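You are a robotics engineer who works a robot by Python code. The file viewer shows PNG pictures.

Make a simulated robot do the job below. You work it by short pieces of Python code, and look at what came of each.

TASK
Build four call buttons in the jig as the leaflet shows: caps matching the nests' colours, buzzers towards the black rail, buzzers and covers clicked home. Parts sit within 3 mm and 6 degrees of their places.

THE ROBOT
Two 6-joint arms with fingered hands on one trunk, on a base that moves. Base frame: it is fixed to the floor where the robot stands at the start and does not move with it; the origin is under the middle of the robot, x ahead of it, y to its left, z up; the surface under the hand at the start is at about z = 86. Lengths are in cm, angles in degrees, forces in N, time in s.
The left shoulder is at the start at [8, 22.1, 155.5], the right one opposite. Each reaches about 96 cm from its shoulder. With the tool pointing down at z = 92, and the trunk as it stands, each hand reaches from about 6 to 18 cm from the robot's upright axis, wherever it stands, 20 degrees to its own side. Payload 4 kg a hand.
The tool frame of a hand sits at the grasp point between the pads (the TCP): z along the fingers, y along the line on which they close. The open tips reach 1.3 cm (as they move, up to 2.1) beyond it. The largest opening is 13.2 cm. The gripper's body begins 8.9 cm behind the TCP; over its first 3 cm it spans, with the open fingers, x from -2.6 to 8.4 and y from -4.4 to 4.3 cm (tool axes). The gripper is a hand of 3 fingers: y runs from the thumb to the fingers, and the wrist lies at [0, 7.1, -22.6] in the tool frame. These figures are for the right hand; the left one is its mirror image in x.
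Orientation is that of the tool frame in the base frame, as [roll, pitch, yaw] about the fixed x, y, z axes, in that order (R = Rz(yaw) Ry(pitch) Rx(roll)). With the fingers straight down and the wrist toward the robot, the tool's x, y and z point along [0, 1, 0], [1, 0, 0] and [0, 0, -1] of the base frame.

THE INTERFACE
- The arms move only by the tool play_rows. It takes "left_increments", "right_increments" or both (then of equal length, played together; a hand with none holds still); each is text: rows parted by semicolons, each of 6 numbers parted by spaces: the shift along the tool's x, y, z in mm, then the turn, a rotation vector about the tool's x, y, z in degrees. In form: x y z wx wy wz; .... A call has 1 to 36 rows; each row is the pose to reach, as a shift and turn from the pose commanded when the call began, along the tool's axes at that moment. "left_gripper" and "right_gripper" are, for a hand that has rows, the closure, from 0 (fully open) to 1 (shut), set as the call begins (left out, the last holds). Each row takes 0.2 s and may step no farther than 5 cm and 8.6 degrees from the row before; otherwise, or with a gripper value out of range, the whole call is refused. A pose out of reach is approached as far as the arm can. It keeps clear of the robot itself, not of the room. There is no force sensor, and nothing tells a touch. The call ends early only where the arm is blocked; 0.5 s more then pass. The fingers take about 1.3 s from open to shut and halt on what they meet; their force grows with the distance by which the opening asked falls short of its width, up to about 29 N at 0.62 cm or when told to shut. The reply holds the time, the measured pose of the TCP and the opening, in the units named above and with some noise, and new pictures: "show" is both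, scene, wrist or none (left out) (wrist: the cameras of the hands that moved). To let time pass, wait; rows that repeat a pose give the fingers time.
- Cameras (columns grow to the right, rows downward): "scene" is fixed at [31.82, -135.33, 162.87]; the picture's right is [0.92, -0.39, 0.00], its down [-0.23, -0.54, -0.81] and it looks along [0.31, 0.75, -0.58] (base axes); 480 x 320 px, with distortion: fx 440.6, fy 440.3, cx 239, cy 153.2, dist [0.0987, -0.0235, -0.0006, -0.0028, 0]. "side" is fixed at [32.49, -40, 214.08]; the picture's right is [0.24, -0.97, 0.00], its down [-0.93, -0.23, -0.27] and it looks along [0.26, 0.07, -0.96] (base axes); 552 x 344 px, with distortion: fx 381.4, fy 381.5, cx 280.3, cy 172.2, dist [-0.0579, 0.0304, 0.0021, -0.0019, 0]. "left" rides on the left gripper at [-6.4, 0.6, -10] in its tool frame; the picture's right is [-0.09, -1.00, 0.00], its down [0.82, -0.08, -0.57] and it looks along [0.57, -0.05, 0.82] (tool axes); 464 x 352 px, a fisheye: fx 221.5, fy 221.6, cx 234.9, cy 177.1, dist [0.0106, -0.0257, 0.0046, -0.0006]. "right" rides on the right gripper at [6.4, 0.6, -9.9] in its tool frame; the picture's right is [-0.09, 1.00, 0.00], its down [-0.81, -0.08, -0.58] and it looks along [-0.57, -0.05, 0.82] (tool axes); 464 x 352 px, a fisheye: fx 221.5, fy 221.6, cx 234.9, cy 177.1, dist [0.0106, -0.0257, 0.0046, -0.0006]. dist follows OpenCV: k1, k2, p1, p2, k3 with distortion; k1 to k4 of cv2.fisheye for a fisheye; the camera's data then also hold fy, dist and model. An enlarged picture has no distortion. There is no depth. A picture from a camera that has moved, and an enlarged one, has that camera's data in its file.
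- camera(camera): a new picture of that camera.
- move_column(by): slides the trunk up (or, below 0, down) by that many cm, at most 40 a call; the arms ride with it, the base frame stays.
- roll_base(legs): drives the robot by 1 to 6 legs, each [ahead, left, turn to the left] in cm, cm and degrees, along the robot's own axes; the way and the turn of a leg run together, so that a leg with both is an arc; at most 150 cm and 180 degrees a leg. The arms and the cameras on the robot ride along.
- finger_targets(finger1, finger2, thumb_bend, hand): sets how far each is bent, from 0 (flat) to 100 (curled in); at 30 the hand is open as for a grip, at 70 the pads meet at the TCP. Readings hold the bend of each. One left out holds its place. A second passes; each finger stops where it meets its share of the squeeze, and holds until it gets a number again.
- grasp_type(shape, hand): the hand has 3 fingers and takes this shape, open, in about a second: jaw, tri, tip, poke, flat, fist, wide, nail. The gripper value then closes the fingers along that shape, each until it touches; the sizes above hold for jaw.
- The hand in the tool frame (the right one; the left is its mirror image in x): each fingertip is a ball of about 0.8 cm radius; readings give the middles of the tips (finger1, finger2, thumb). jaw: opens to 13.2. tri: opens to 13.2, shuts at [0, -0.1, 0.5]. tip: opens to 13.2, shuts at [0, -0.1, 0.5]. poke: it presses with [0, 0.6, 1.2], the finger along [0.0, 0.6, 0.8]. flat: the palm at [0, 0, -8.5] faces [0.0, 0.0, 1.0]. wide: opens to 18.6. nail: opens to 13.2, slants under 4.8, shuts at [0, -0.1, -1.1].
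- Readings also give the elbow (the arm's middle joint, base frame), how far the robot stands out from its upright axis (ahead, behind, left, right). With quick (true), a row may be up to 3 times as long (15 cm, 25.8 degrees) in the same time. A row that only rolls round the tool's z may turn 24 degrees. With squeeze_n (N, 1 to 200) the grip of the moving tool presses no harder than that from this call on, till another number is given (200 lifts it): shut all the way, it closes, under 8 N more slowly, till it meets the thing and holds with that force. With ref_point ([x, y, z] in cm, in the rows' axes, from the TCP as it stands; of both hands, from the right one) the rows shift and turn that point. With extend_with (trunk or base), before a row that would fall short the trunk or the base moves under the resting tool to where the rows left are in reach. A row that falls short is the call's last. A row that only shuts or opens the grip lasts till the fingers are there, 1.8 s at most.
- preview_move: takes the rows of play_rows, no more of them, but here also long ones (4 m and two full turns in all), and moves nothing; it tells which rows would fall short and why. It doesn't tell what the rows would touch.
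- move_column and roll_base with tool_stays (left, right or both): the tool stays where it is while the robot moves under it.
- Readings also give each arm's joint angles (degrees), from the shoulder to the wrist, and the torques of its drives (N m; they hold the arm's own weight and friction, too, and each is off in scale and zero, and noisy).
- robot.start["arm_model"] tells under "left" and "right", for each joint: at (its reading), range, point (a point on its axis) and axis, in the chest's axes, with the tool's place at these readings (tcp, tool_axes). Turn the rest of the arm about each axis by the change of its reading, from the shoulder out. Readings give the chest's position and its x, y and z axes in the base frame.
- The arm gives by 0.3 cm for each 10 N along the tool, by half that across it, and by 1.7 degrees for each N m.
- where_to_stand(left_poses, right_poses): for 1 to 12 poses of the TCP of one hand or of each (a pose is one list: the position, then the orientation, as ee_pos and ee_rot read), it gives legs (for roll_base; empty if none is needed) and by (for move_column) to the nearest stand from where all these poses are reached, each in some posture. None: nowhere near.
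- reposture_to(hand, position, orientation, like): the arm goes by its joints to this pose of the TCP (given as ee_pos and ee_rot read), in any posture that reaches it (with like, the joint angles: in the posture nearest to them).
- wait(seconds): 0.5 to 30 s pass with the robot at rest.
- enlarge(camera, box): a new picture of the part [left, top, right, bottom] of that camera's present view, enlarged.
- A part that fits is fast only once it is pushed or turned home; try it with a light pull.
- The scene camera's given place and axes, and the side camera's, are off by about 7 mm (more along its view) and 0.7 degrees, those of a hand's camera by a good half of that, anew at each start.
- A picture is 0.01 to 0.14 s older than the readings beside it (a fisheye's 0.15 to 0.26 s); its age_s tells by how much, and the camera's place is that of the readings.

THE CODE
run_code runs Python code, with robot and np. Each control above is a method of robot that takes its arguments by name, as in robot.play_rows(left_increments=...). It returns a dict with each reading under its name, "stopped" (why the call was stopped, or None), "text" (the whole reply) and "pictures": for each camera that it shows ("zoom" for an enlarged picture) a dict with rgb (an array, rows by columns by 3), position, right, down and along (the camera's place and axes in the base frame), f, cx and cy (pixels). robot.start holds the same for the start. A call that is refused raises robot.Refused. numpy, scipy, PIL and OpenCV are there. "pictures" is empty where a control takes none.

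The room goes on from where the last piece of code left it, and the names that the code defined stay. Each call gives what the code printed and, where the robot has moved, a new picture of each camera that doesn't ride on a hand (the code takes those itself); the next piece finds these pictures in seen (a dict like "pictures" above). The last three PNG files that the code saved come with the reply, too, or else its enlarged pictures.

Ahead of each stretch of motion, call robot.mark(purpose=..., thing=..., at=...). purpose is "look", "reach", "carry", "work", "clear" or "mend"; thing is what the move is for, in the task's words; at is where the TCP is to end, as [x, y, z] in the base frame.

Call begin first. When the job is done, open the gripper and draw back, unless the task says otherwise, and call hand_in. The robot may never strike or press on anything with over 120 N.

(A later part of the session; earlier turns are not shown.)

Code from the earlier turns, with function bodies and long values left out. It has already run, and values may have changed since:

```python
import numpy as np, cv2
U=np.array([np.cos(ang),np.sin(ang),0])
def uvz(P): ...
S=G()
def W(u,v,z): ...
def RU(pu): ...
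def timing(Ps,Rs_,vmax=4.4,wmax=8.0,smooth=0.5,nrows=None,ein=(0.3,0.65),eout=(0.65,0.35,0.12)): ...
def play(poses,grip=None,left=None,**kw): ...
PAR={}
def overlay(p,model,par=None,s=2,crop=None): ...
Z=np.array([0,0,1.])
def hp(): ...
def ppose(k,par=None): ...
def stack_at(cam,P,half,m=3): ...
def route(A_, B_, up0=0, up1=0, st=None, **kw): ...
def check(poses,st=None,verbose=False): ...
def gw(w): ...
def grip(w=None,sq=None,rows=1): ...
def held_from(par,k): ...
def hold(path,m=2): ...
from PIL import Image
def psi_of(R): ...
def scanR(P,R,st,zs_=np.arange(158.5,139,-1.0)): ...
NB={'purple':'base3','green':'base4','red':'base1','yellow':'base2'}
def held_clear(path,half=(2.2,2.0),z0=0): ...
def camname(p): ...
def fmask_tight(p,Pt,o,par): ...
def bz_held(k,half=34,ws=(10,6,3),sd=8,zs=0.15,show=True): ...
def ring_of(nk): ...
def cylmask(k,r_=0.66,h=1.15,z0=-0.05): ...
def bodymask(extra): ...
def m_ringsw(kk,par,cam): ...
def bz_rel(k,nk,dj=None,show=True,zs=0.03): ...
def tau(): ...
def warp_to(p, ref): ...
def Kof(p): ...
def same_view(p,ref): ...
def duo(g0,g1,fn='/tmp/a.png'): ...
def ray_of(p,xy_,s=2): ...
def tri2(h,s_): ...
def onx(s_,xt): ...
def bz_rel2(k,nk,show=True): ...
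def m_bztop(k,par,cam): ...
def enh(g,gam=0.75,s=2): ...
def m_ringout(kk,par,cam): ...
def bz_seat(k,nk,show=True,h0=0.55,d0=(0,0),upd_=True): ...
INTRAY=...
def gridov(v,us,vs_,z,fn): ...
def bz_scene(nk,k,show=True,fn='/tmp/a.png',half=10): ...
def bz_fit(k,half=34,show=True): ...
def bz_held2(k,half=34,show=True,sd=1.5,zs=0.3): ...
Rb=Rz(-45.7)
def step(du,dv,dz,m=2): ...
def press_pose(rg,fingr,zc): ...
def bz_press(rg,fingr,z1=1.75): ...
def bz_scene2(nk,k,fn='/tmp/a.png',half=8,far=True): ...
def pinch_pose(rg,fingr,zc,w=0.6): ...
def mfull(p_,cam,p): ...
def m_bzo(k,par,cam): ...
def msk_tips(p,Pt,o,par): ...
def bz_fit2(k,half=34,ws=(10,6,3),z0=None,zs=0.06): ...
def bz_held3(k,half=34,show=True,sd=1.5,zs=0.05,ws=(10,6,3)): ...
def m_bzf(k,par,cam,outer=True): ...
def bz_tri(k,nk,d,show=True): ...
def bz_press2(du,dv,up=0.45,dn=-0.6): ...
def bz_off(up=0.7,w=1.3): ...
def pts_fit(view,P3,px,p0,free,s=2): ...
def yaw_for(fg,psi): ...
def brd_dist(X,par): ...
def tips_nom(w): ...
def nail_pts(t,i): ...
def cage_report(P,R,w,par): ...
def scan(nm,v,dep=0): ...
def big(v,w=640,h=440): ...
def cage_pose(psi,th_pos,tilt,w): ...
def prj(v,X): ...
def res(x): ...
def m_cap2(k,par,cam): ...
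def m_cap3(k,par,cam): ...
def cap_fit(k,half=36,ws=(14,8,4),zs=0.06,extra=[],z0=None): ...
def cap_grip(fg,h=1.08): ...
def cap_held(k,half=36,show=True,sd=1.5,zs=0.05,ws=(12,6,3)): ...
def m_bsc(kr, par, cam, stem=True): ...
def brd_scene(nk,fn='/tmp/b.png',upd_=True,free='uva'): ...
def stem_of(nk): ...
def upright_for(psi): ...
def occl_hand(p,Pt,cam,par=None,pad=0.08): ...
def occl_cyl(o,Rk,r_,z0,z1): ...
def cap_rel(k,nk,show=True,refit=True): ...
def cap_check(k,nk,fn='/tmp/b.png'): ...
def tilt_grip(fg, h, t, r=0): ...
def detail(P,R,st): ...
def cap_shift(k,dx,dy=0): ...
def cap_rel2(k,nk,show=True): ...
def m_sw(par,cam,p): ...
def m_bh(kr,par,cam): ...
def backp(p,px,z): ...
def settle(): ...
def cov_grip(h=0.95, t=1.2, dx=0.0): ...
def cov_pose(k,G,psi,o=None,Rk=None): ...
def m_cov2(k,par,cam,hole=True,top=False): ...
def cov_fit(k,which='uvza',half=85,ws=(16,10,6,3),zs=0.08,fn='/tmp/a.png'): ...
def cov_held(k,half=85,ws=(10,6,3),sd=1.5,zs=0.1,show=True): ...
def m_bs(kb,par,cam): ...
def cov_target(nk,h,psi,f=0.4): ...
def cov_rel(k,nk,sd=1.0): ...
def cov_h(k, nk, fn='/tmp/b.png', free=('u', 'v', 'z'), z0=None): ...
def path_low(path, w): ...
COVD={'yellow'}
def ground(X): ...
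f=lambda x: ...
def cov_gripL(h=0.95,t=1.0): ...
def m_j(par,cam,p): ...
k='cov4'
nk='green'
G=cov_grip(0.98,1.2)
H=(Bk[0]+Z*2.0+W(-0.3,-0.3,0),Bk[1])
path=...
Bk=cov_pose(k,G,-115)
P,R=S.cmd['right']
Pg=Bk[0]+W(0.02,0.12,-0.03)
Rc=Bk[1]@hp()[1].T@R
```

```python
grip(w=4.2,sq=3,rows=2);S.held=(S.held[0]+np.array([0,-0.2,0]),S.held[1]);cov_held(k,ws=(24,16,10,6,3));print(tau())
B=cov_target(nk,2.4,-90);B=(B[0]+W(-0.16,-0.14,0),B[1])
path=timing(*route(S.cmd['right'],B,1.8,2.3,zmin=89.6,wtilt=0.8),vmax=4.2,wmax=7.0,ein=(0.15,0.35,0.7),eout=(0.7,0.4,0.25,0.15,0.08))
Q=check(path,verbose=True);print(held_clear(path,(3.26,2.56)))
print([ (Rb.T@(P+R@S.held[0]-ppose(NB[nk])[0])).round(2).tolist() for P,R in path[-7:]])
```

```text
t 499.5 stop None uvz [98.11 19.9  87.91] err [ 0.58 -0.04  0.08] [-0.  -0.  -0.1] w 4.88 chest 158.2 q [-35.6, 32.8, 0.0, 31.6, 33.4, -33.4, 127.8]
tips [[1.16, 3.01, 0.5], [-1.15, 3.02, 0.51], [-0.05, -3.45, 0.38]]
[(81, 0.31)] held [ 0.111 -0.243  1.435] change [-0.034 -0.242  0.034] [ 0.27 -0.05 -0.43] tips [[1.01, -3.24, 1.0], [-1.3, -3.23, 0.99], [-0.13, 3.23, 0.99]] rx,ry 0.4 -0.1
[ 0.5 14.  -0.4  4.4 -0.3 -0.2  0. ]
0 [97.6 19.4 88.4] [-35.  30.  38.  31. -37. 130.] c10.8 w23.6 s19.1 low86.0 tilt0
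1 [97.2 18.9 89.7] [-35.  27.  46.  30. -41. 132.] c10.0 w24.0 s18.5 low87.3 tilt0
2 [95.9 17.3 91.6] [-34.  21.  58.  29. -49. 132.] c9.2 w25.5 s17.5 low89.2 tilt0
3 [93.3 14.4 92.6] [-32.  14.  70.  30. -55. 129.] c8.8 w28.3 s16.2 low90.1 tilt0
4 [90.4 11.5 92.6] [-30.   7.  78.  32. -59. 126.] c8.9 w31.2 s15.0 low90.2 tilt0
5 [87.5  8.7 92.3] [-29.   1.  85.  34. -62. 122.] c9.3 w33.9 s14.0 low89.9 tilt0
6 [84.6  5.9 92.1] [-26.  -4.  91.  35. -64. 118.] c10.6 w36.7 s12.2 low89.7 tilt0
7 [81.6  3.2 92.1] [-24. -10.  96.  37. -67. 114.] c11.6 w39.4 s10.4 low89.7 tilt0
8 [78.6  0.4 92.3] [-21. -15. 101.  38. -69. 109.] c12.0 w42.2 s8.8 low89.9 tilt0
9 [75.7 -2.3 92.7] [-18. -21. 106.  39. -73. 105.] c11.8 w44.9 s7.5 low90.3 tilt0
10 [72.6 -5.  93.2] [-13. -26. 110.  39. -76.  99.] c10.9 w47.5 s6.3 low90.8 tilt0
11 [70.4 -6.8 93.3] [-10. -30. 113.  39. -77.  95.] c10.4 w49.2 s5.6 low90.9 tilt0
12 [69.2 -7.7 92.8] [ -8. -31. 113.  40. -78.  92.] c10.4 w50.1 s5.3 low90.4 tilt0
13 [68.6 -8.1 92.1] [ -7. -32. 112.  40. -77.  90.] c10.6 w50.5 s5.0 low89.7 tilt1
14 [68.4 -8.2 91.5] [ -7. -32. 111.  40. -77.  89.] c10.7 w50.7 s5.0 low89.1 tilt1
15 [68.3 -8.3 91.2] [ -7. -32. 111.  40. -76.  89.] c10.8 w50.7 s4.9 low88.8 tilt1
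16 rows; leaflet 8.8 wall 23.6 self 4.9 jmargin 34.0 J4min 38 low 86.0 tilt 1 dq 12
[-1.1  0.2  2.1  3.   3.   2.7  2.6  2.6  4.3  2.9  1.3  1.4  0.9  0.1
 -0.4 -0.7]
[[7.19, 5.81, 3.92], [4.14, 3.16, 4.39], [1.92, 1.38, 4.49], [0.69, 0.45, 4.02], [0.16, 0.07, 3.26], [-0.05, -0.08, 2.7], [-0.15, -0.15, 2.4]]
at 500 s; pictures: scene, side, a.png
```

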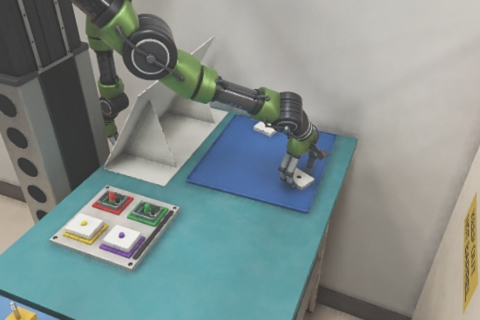

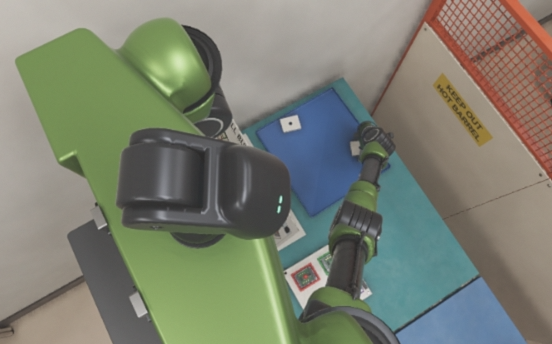

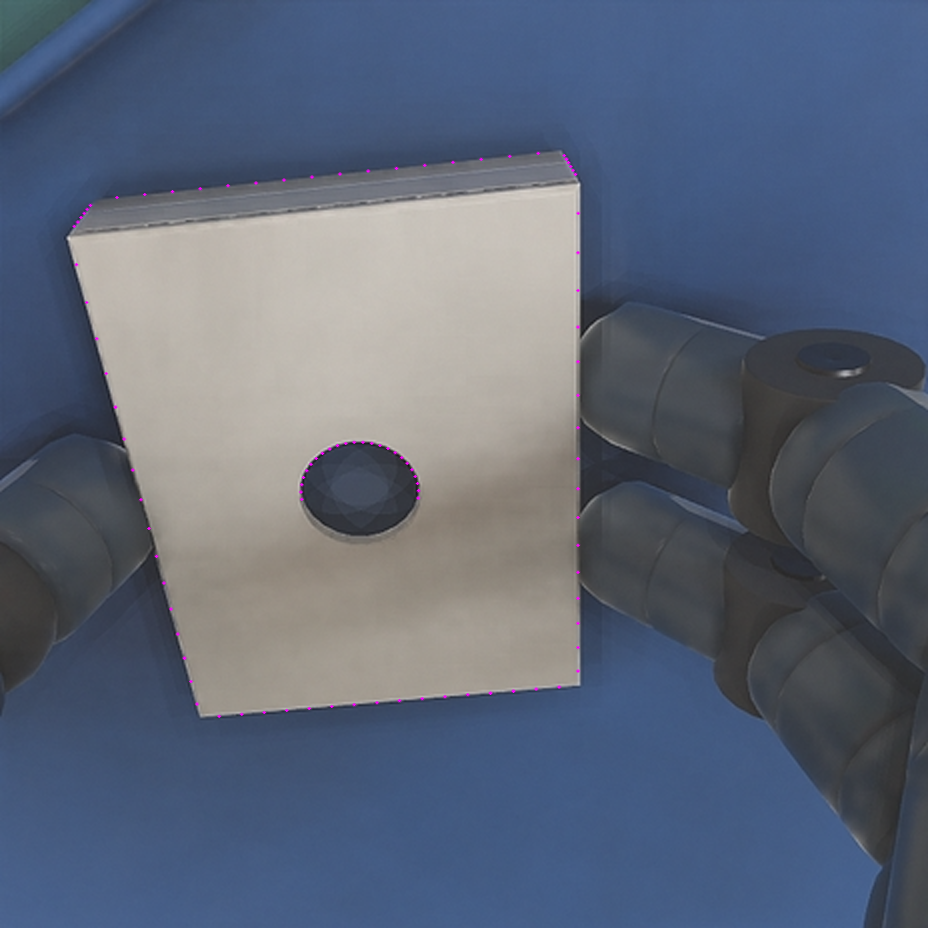

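```python
robot.mark(purpose='carry',thing='cover',at=[float(x) for x in B[0]-Z*1.4])
play(hold(path,4));INTRAY.remove(k);print(S.r['right_fingertips'])
if S.r['right_width']>4.6: cov_held(k,ws=(24,16,10,6,3),show=False);d,rv=cov_rel(k,nk)
```

```text
t 504.3 stop None uvz [68.59 -8.1  91.03] err [ 0.31 -0.05 -0.2 ] [-0.  -0.3 -0.4] w 4.85 chest 158.26 q [-7.9, -31.6, 0.0, 110.2, 39.9, -75.3, 89.6]
[[1.16, 3.01, 0.5], [-1.15, 3.02, 0.51], [0.0, -3.48, 0.35]]
[(80, 0.15)] held [ 0.118 -0.22   1.449] change [0.007 0.024 0.014] [-0.33 -0.42 -0.38] tips [[0.98, -3.23, 1.0], [-1.33, -3.2, 0.97], [-0.07, 3.28, 1.05]] rx,ry -0.3 0.3
jig shift {'ju': -0.162, 'jv': -0.116, 'jz': 0.025} [(107, 0.1)]
hand only [ 0.025 -0.057  2.367] [(83, 0.11)]
scene (z kept) [ 0.155 -0.094  2.367] [(55, 0.34)]
views differ: scene taken
[(54, 0.35)] COVER-BASE [ 0.155 -0.094  2.367] rot [-0.27  0.32  0.03] cap-base [ 0.031 -0.027] tau [ 0.  -1.  -0.5  6.7  0.5  0.1  0.1]
held [ 0.119 -0.22   1.444] change [ 0.001 -0.001 -0.005] [0.02 0.03 0.02] tips [[0.98, -3.23, 1.0], [-1.33, -3.2, 0.97], [-0.07, 3.28, 1.04]]
at 504 s; pictures: scene, side, a.png, b.png
```

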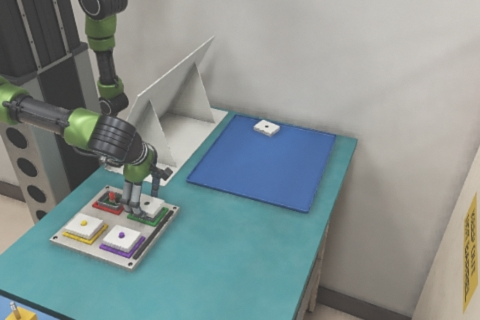

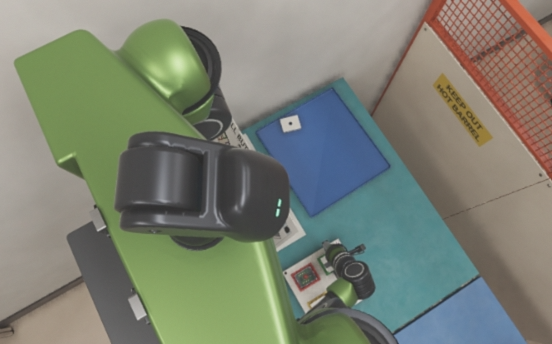

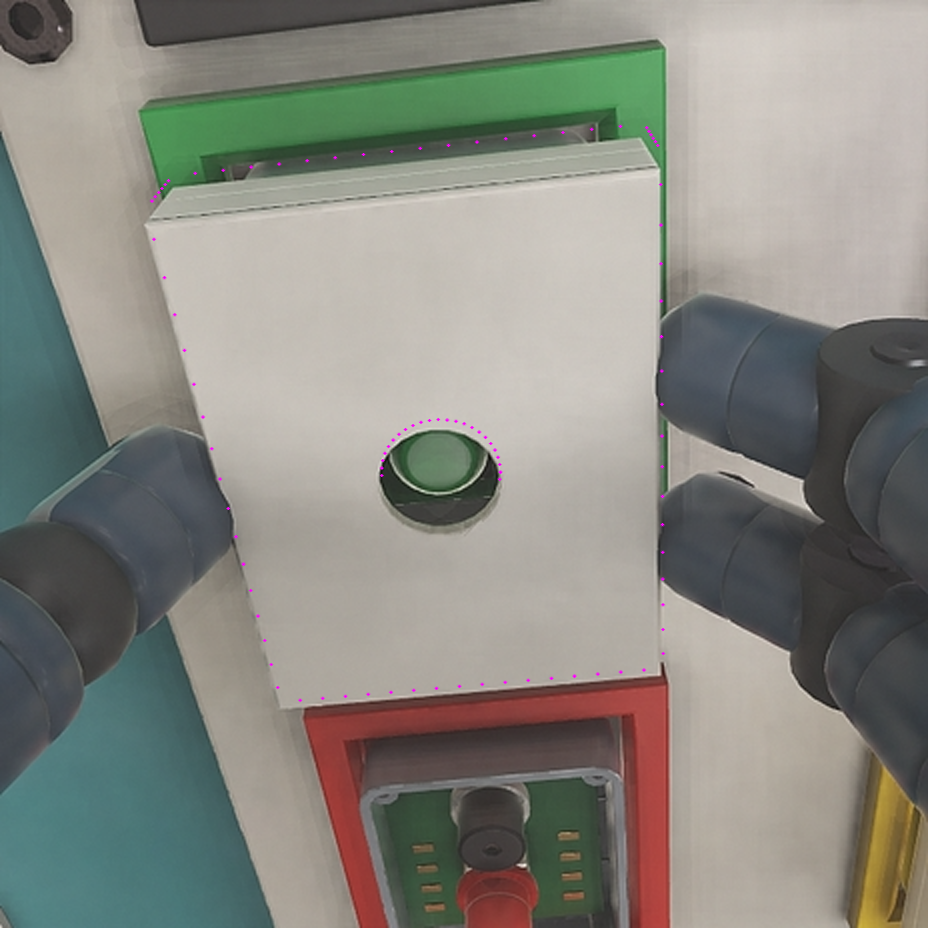

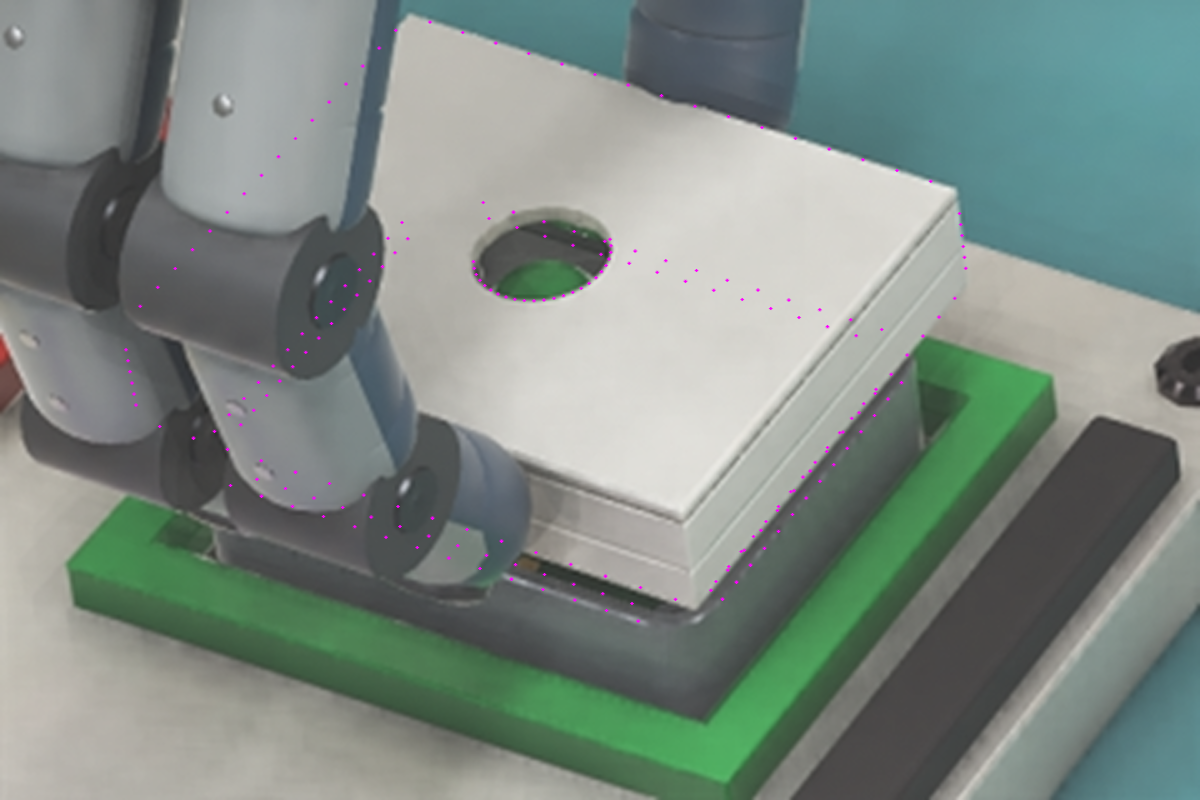

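```python
P,R=S.cmd['right'];play(hold([(P+W(-0.06,0.04,-0.3),R),(P+W(-0.06,0.04,-0.66),R)],3))
d,rv=cov_rel(k,nk)
```

```text
t 505.3 stop None uvz [68.51 -7.94 90.47] err [ 0.38  0.05 -0.1 ] [-0.  -0.3 -0.4] w 4.85 chest 158.27 q [-8.1, -31.3, 0.0, 108.9, 40.0, -74.5, 89.1]
jig shift {'ju': -0.252, 'jv': -0.173, 'jz': 0.083} [(124, 0.15)]
hand only [0.056 0.047 1.642] [(83, 0.12)]
scene (z kept) [0.082 0.046 1.642] [(51, 0.34)]
[(80, 0.23), (46, 0.29)] COVER-BASE [0.053 0.052 1.634] rot [ 0.17  0.53 -0.15] cap-base [ 0.031 -0.027] tau [ 0.4 -1.7 -0.5  6.7  0.4  0.   0. ]
held [ 0.117 -0.233  1.458] change [-0.002 -0.013  0.014] [ 0.4  -0.17  0.15] tips [[0.99, -3.24, 1.04], [-1.32, -3.21, 1.0], [-0.08, 3.27, 1.04]]
at 505 s; pictures: scene, side, a.png, b.png
```

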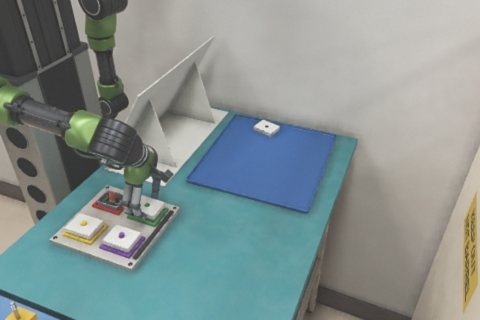

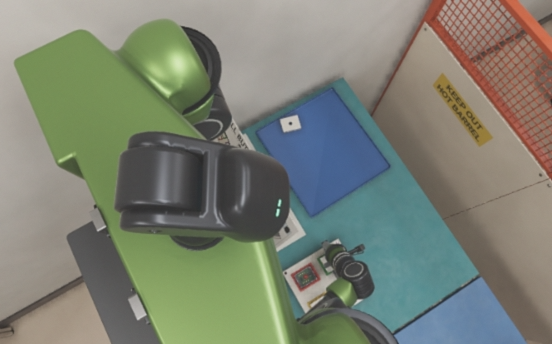

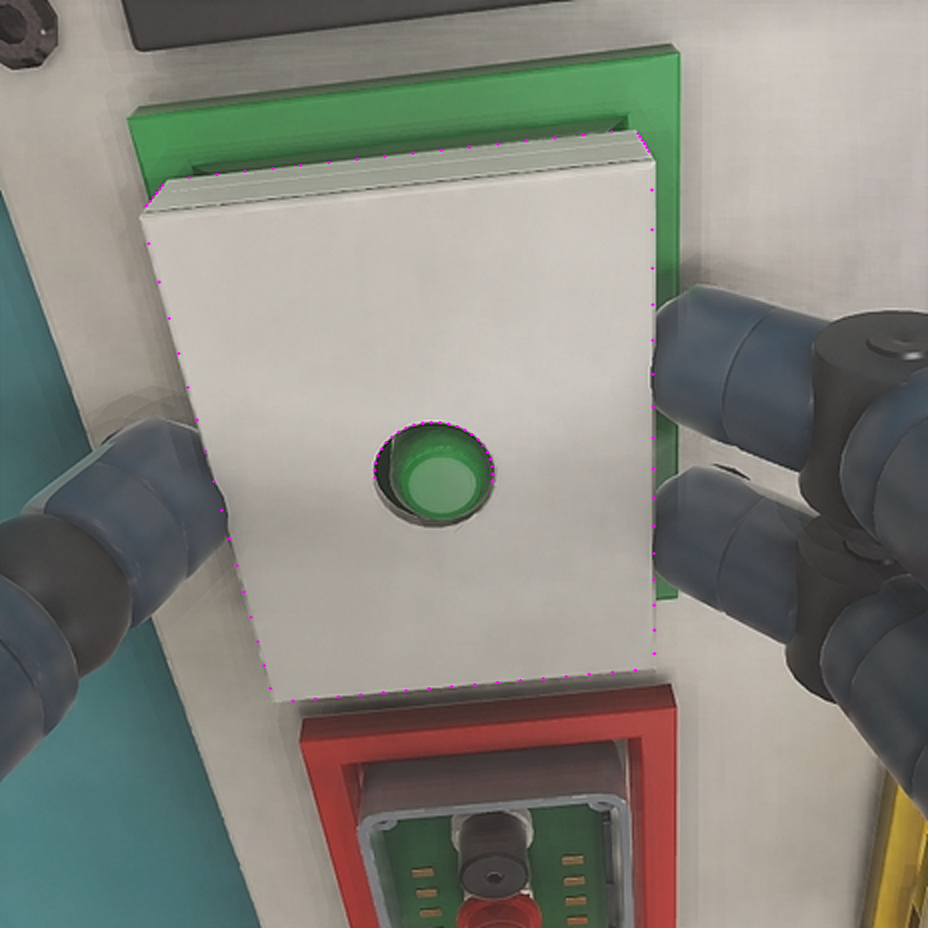

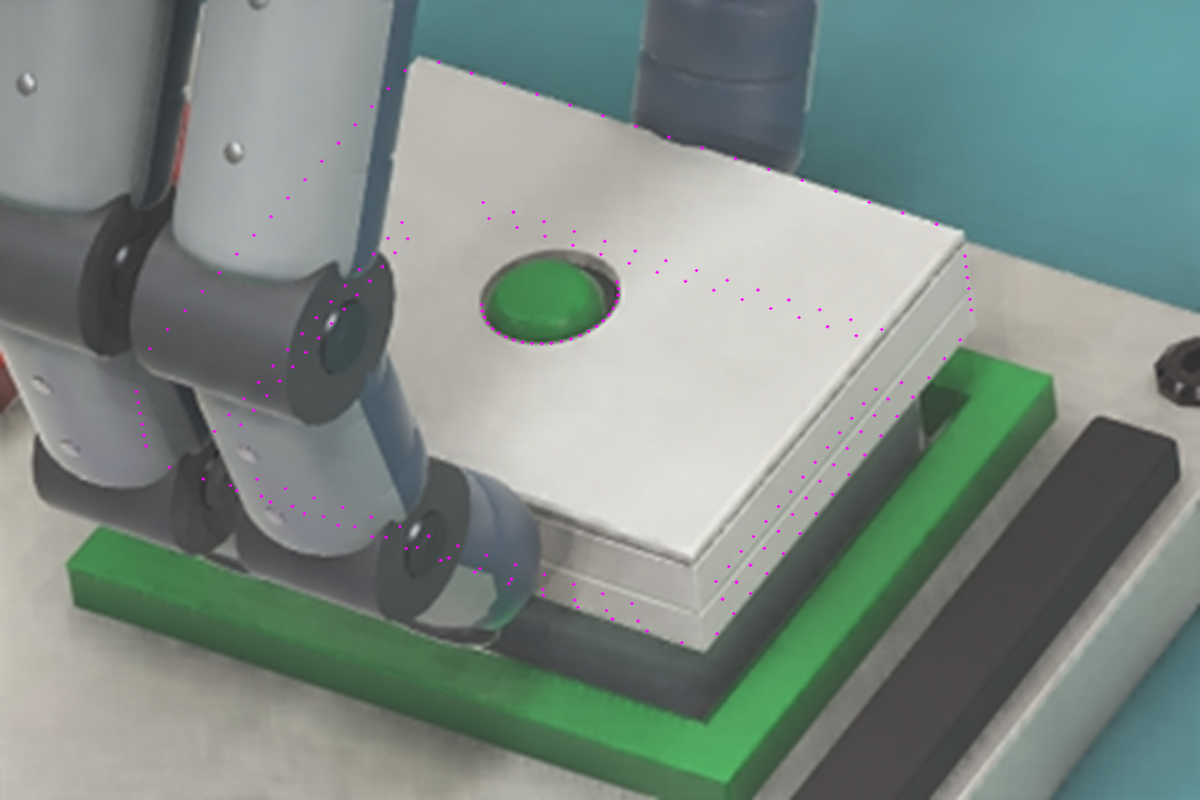

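```python
P,R=S.cmd['right'];play(hold([(P+W(-0.04,-0.05,-z),R) for z in (0.15,0.45,0.72)],2))
d,rv=cov_rel(k,nk,sd=2)
```

```text
t 506.4 stop None uvz [68.58 -8.14 90.  ] err [ 0.34 -0.13  0.15] [-0.  -0.3 -0.3] w 4.85 chest 158.27 q [-7.6, -31.0, 0.0, 107.6, 40.2, -74.0, 88.0]
jig shift {'ju': -0.31, 'jv': -0.117, 'jz': -0.053} [(126, 0.12)]
hand only [ 0.043 -0.046  1.136] [(74, 0.12)]
scene (z kept) [ 0.104 -0.07   1.136] [(55, 0.25)]
[(75, 0.3), (51, 0.44)] COVER-BASE [ 0.033 -0.04   1.109] rot [ 0.63  0.78 -0.  ] cap-base [ 0.031 -0.027] tau [ 0.7 -0.9 -0.3  5.7  0.3  0.2 -0.1]
held [ 0.08  -0.244  1.4  ] change [-0.038 -0.01  -0.058] [ 0.39 -0.23 -0.07] tips [[1.02, -3.24, 1.01], [-1.29, -3.22, 0.96], [-0.05, 3.27, 0.96]]
at 506 s; pictures: scene, side, a.png, b.png
```

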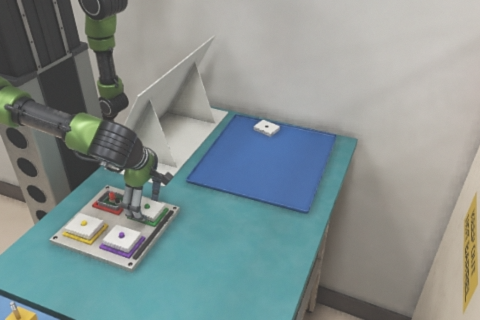

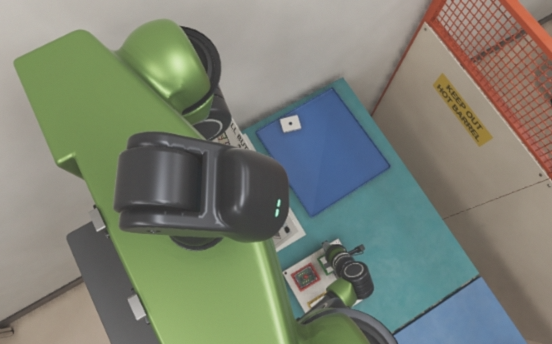

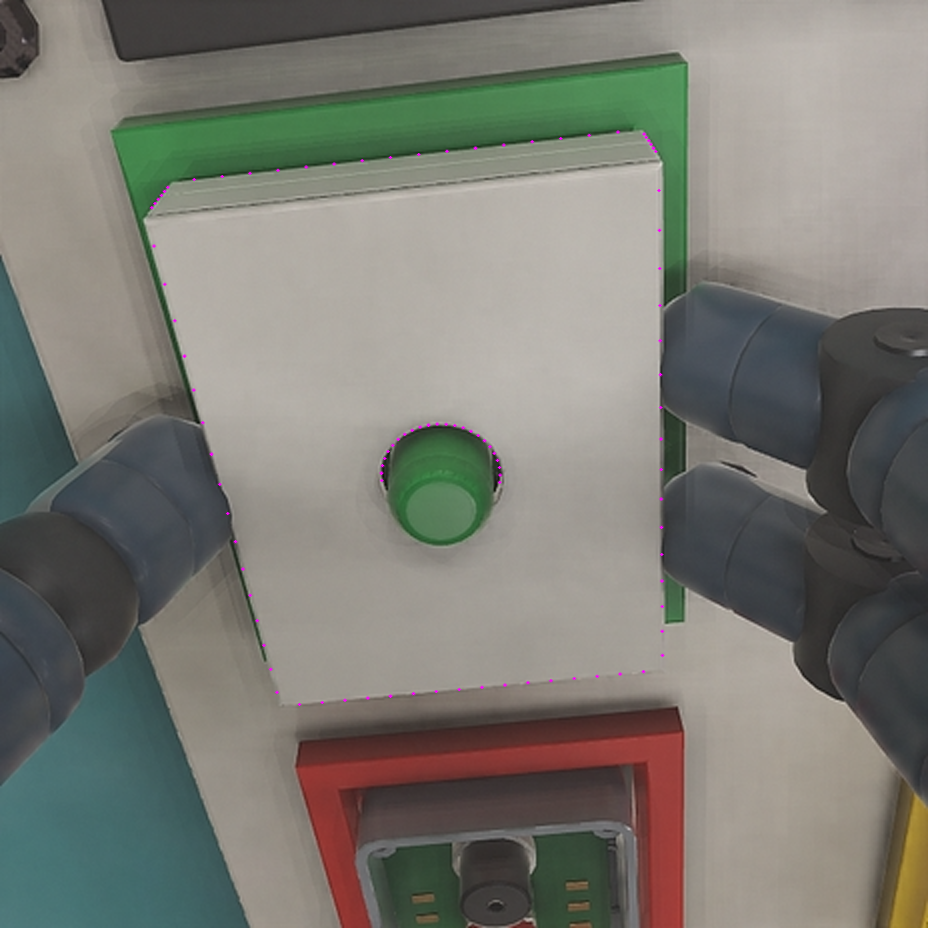

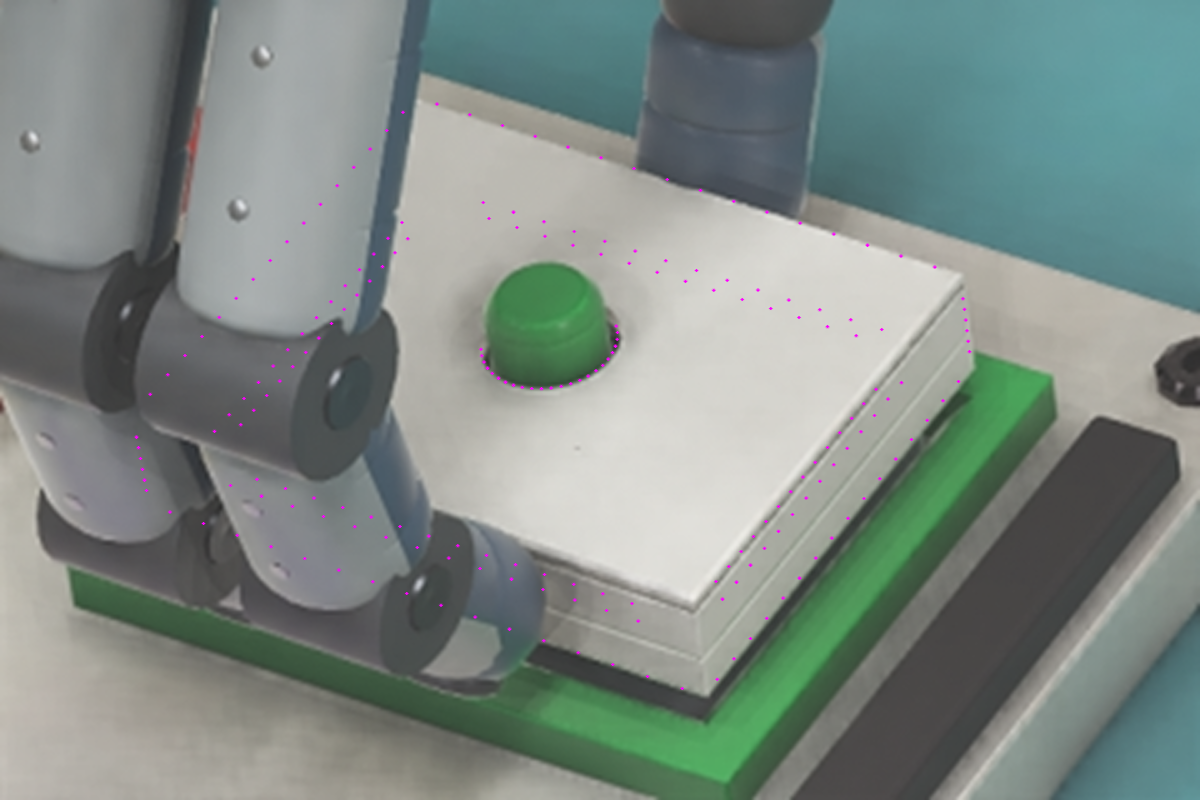

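```python
robot.mark(purpose='work',thing='cover',at=[float(x) for x in S.cmd['right'][0]-Z*0.2])
P,R=S.cmd['right']
r=play(hold([(P,R),(P-Z*0.18,R),(P-Z*0.4,R),(P-Z*0.6,R)],2),grip=gw(3.7),squeeze_n=18);print(r['right_fingertips'],tau())
d,rv=cov_rel(k,nk,sd=2)
```

```text
t 508.0 stop None uvz [68.54 -8.17 89.62] err [ 0.29 -0.12  0.37] [-0.2 -0.4 -0.2] w 4.72 chest 158.31 q [-7.6, -30.9, 0.0, 107.1, 40.4, -73.7, 87.6]
[[1.17, 2.86, 0.4], [-1.18, 2.9, 0.42], [0.06, -3.26, 0.39]] [ 1.  -2.1 -0.6  3.3 -0.5  0.4 -0.2]
jig shift {'ju': -0.279, 'jv': -0.14, 'jz': -0.387} [(117, 0.2)]
hand only [ 0.    -0.042  1.015] [(80, 0.16)]
scene (z kept) [ 0.036 -0.049  1.015] [(57, 0.31)]
[(79, 0.27), (51, 0.39)] COVER-BASE [ 0.    -0.044  1.011] rot [ 0.34  0.18 -0.12] cap-base [ 0.031 -0.027] tau [ 1.  -2.1 -0.6  3.3 -0.5  0.4 -0.2]
held [ 0.074 -0.214  1.232] change [-0.006  0.03  -0.168] [-0.22  0.38  0.08] tips [[1.05, -3.07, 0.92], [-1.3, -3.08, 0.88], [0.02, 3.07, 0.77]]
at 508 s; pictures: scene, side, a.png, b.png
```

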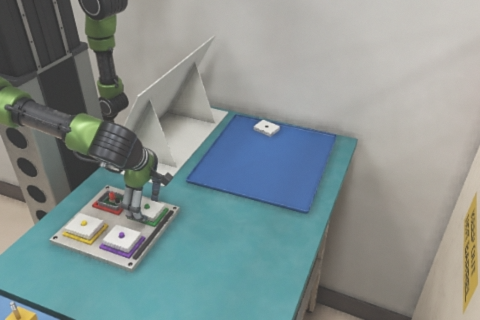

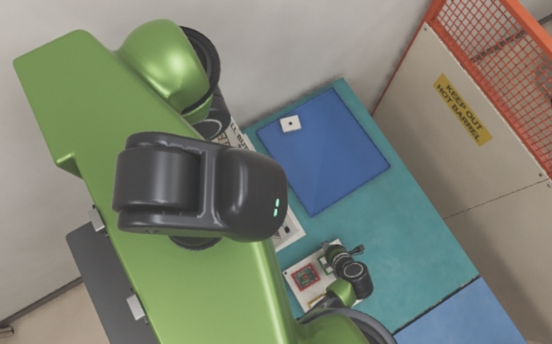

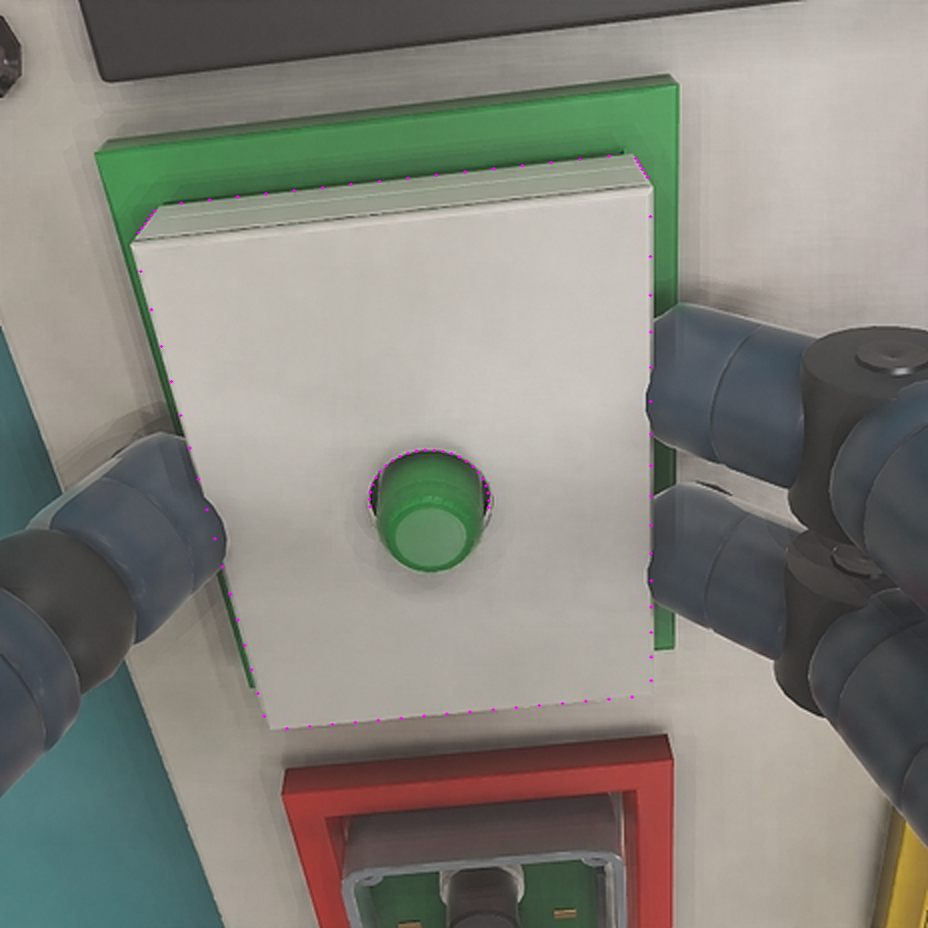

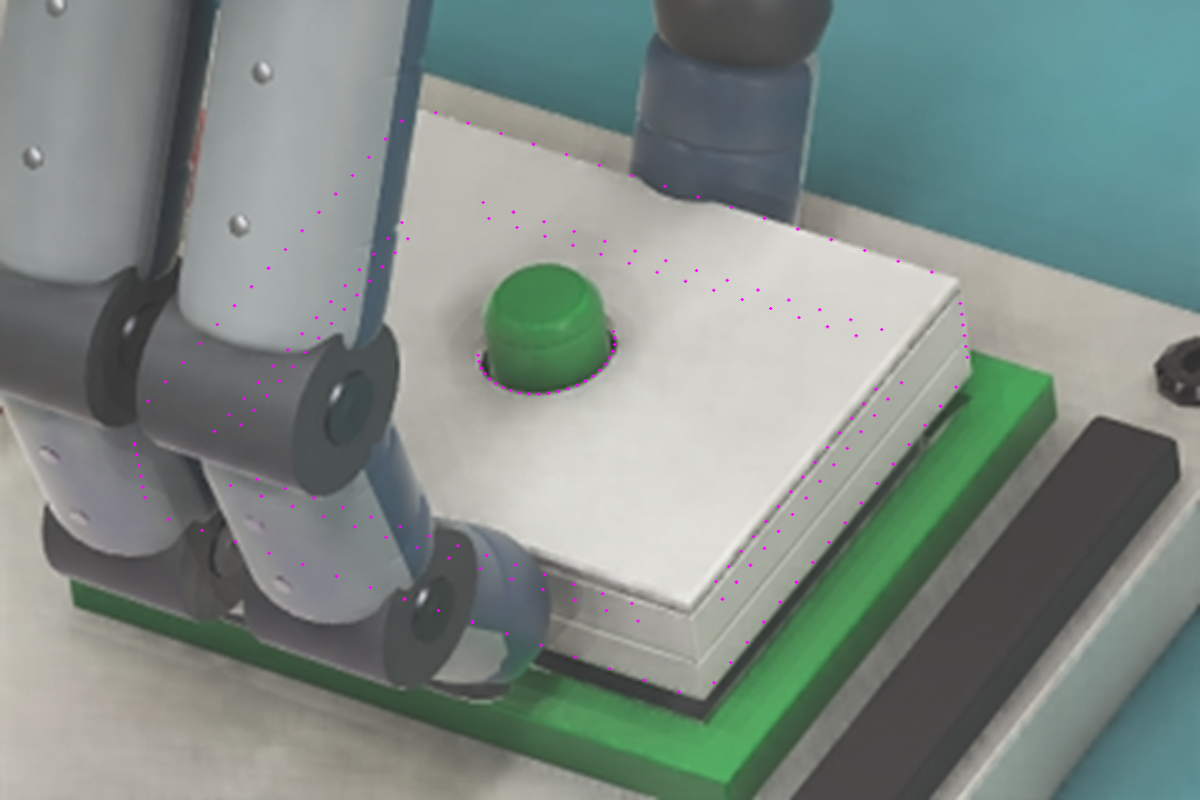

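```python
P,R=S.cmd['right']
r=play(hold([(P+Z*0.45,R),(P+Z*0.88,R)],3));print(r['right_fingertips'],tau())
d,rv=cov_rel(k,nk,sd=2)
```

```text
t 509.1 stop None uvz [68.54 -8.19 89.95] err [ 0.28 -0.13 -0.18] [-0.  -0.1 -0.3] w 4.72 chest 158.15 q [-7.9, -31.2, 0.0, 108.0, 40.2, -74.0, 88.4]
[[1.17, 2.86, 0.4], [-1.18, 2.9, 0.42], [0.06, -3.26, 0.39]] [ 0.4 -1.4 -0.3  6.9  0.5  0.   0. ]
jig shift {'ju': -0.218, 'jv': -0.143, 'jz': 0.18} [(123, 0.12)]
hand only [-0.037 -0.061  1.221] [(79, 0.19)]
scene (z kept) [-0.037 -0.026  1.221] [(56, 0.23)]
[(77, 0.29), (49, 0.35)] COVER-BASE [-0.032 -0.051  1.234] rot [ 0.37  0.03 -0.11] cap-base [ 0.031 -0.027] tau [ 0.4 -1.4 -0.3  6.9  0.5  0.   0. ]
held [ 0.11  -0.206  1.323] change [0.036 0.008 0.091] [0.   0.47 0.03] tips [[1.02, -3.06, 1.0], [-1.33, -3.06, 0.98], [-0.01, 3.08, 0.86]]
at 509 s; pictures: scene, side, a.png, b.png
```

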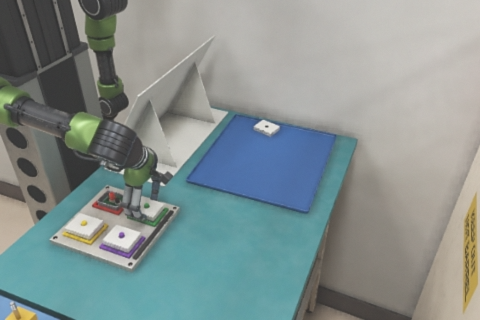

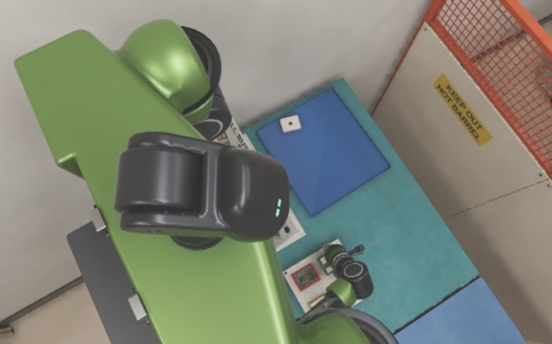

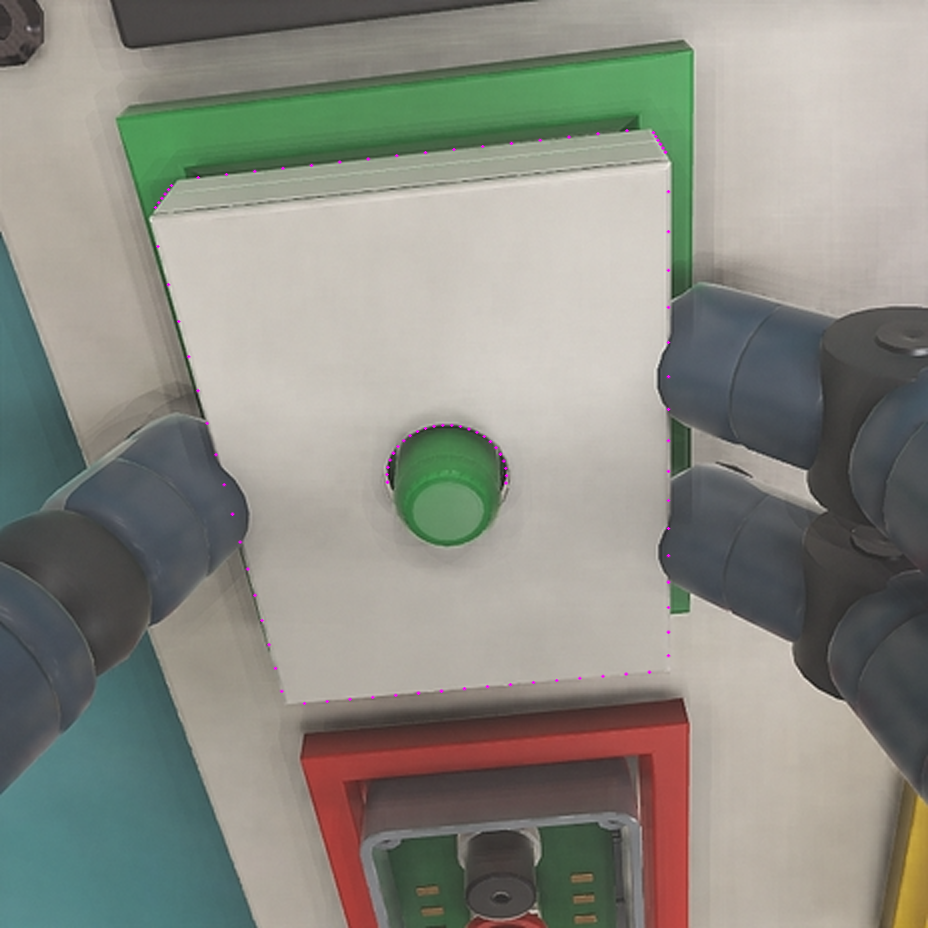

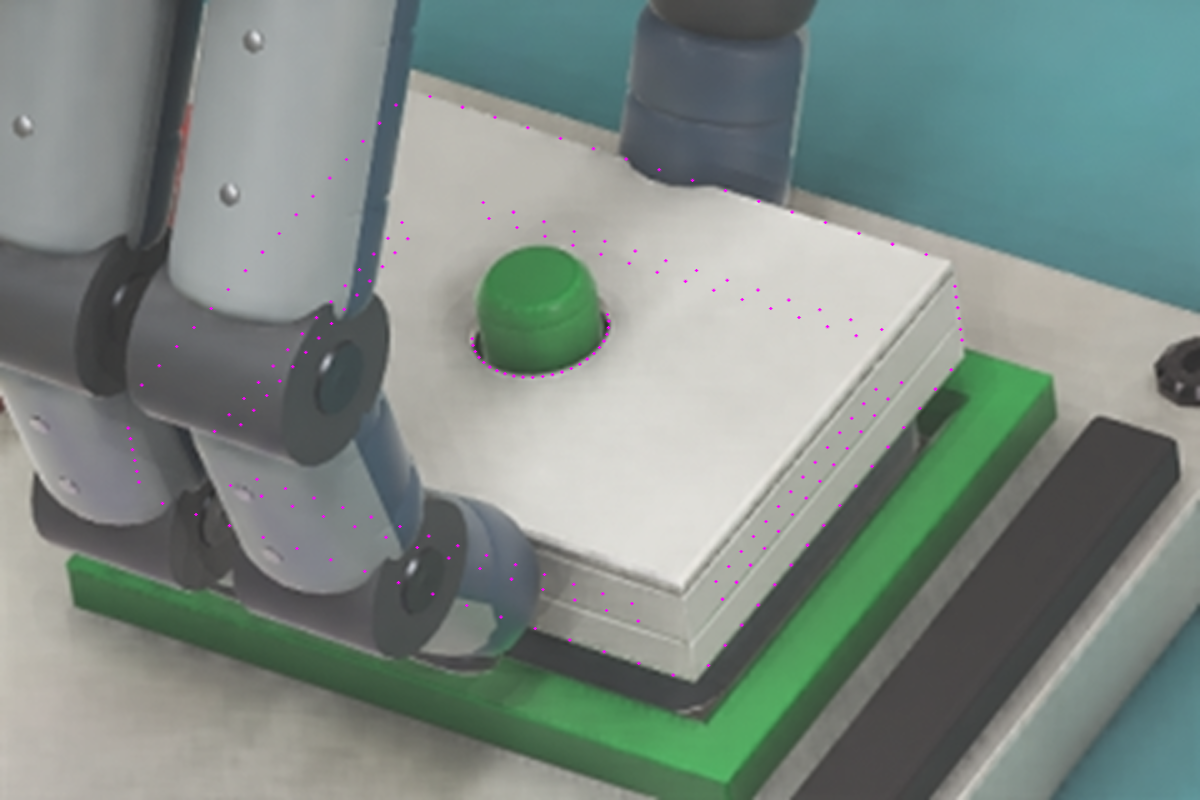

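```python
P,R=S.cmd['right']
r=play([(P-Z*0.2,R),(P-Z*0.37,R)]);print(tau())
robot.mark(purpose='clear',thing='cover',at=[float(x) for x in S.cmd['right'][0]+Z*2.5])
grip(w=6.3,rows=2)
COVD.add(nk);V1=cov_h(k,nk,fn='/tmp/c.png')
k='cov1';nk='red'
vs=stack_at('scene',ppose(k)[0]+Z*0.7+W(0,1.5,0),28,m=8);vt=stack_at('side',ppose(k)[0]+Z*0.7+W(0,1.5,0),24,m=8)
def m_r(par,cam,p):
    t=np.linspace(74,92,40);ln=lambda v,z:(np.array([W(u,v,z) for u in t]),np.tile(U,(40,1)))
    return [ln(44,86.45),ln(45,86.45),ln(45,86.85)]+m_cov2(k,par,cam)
Image.fromarray(overlay(vs,m_r,PAR,2.5)).save('/tmp/a.png');Image.fromarray(overlay(vt,m_r,PAR,2.2)).save('/tmp/b.png')
zs=np.arange(158.5,145,-1.0);print('     ',' '.join('%4d'%z for z in zs))
for psi in (-105,165,-15):print('%4d'%psi,scanR(W(PAR[k+'_u'],PAR[k+'_v'],87.85),RU(psi),S.st,zs))
```

```text
t 509.8 stop None uvz [68.52 -8.03 89.82] err [ 0.38 -0.01  0.06] [-0.  -0.1 -0.3] w 4.72 chest 158.16 q [-7.9, -31.0, 0.0, 107.4, 40.2, -73.7, 88.2]
[ 0.7 -0.2 -0.4  6.4  0.4  0.2 -0.2]
t 511.2 stop None uvz [68.68 -8.11 89.51] err [ 0.43 -0.18 -0.25] [-0.  -0.1 -0.3] w 6.25 chest 158.15 q [-7.9, -30.9, 0.0, 107.3, 40.3, -73.6, 88.1]
tips [[1.15, 3.94, 0.55], [-1.15, 3.92, 0.53], [0.03, -4.12, 0.44]]
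cover-base (v held) [0.036 0.    1.013] [(40, 0.16)] tau [ 0.2 -1.5 -0.5  6.6  0.4  0.   0. ]
       158  157  156  155  154  153  152  151  150  149  148  147  146  145
-105    r    r    r    r    r  6.4  4.6  3.1  1.7  0.3 -1.0 -2.1 -2.9 -3.0
 165    r    r    r    r    r    r    r    r    r    r    r    r    r    r
 -15    r    r    r    r    r    r    r    r    r    r    r    r    r    r
at 511 s; pictures: scene, side, c.png, a.png, b.png
```

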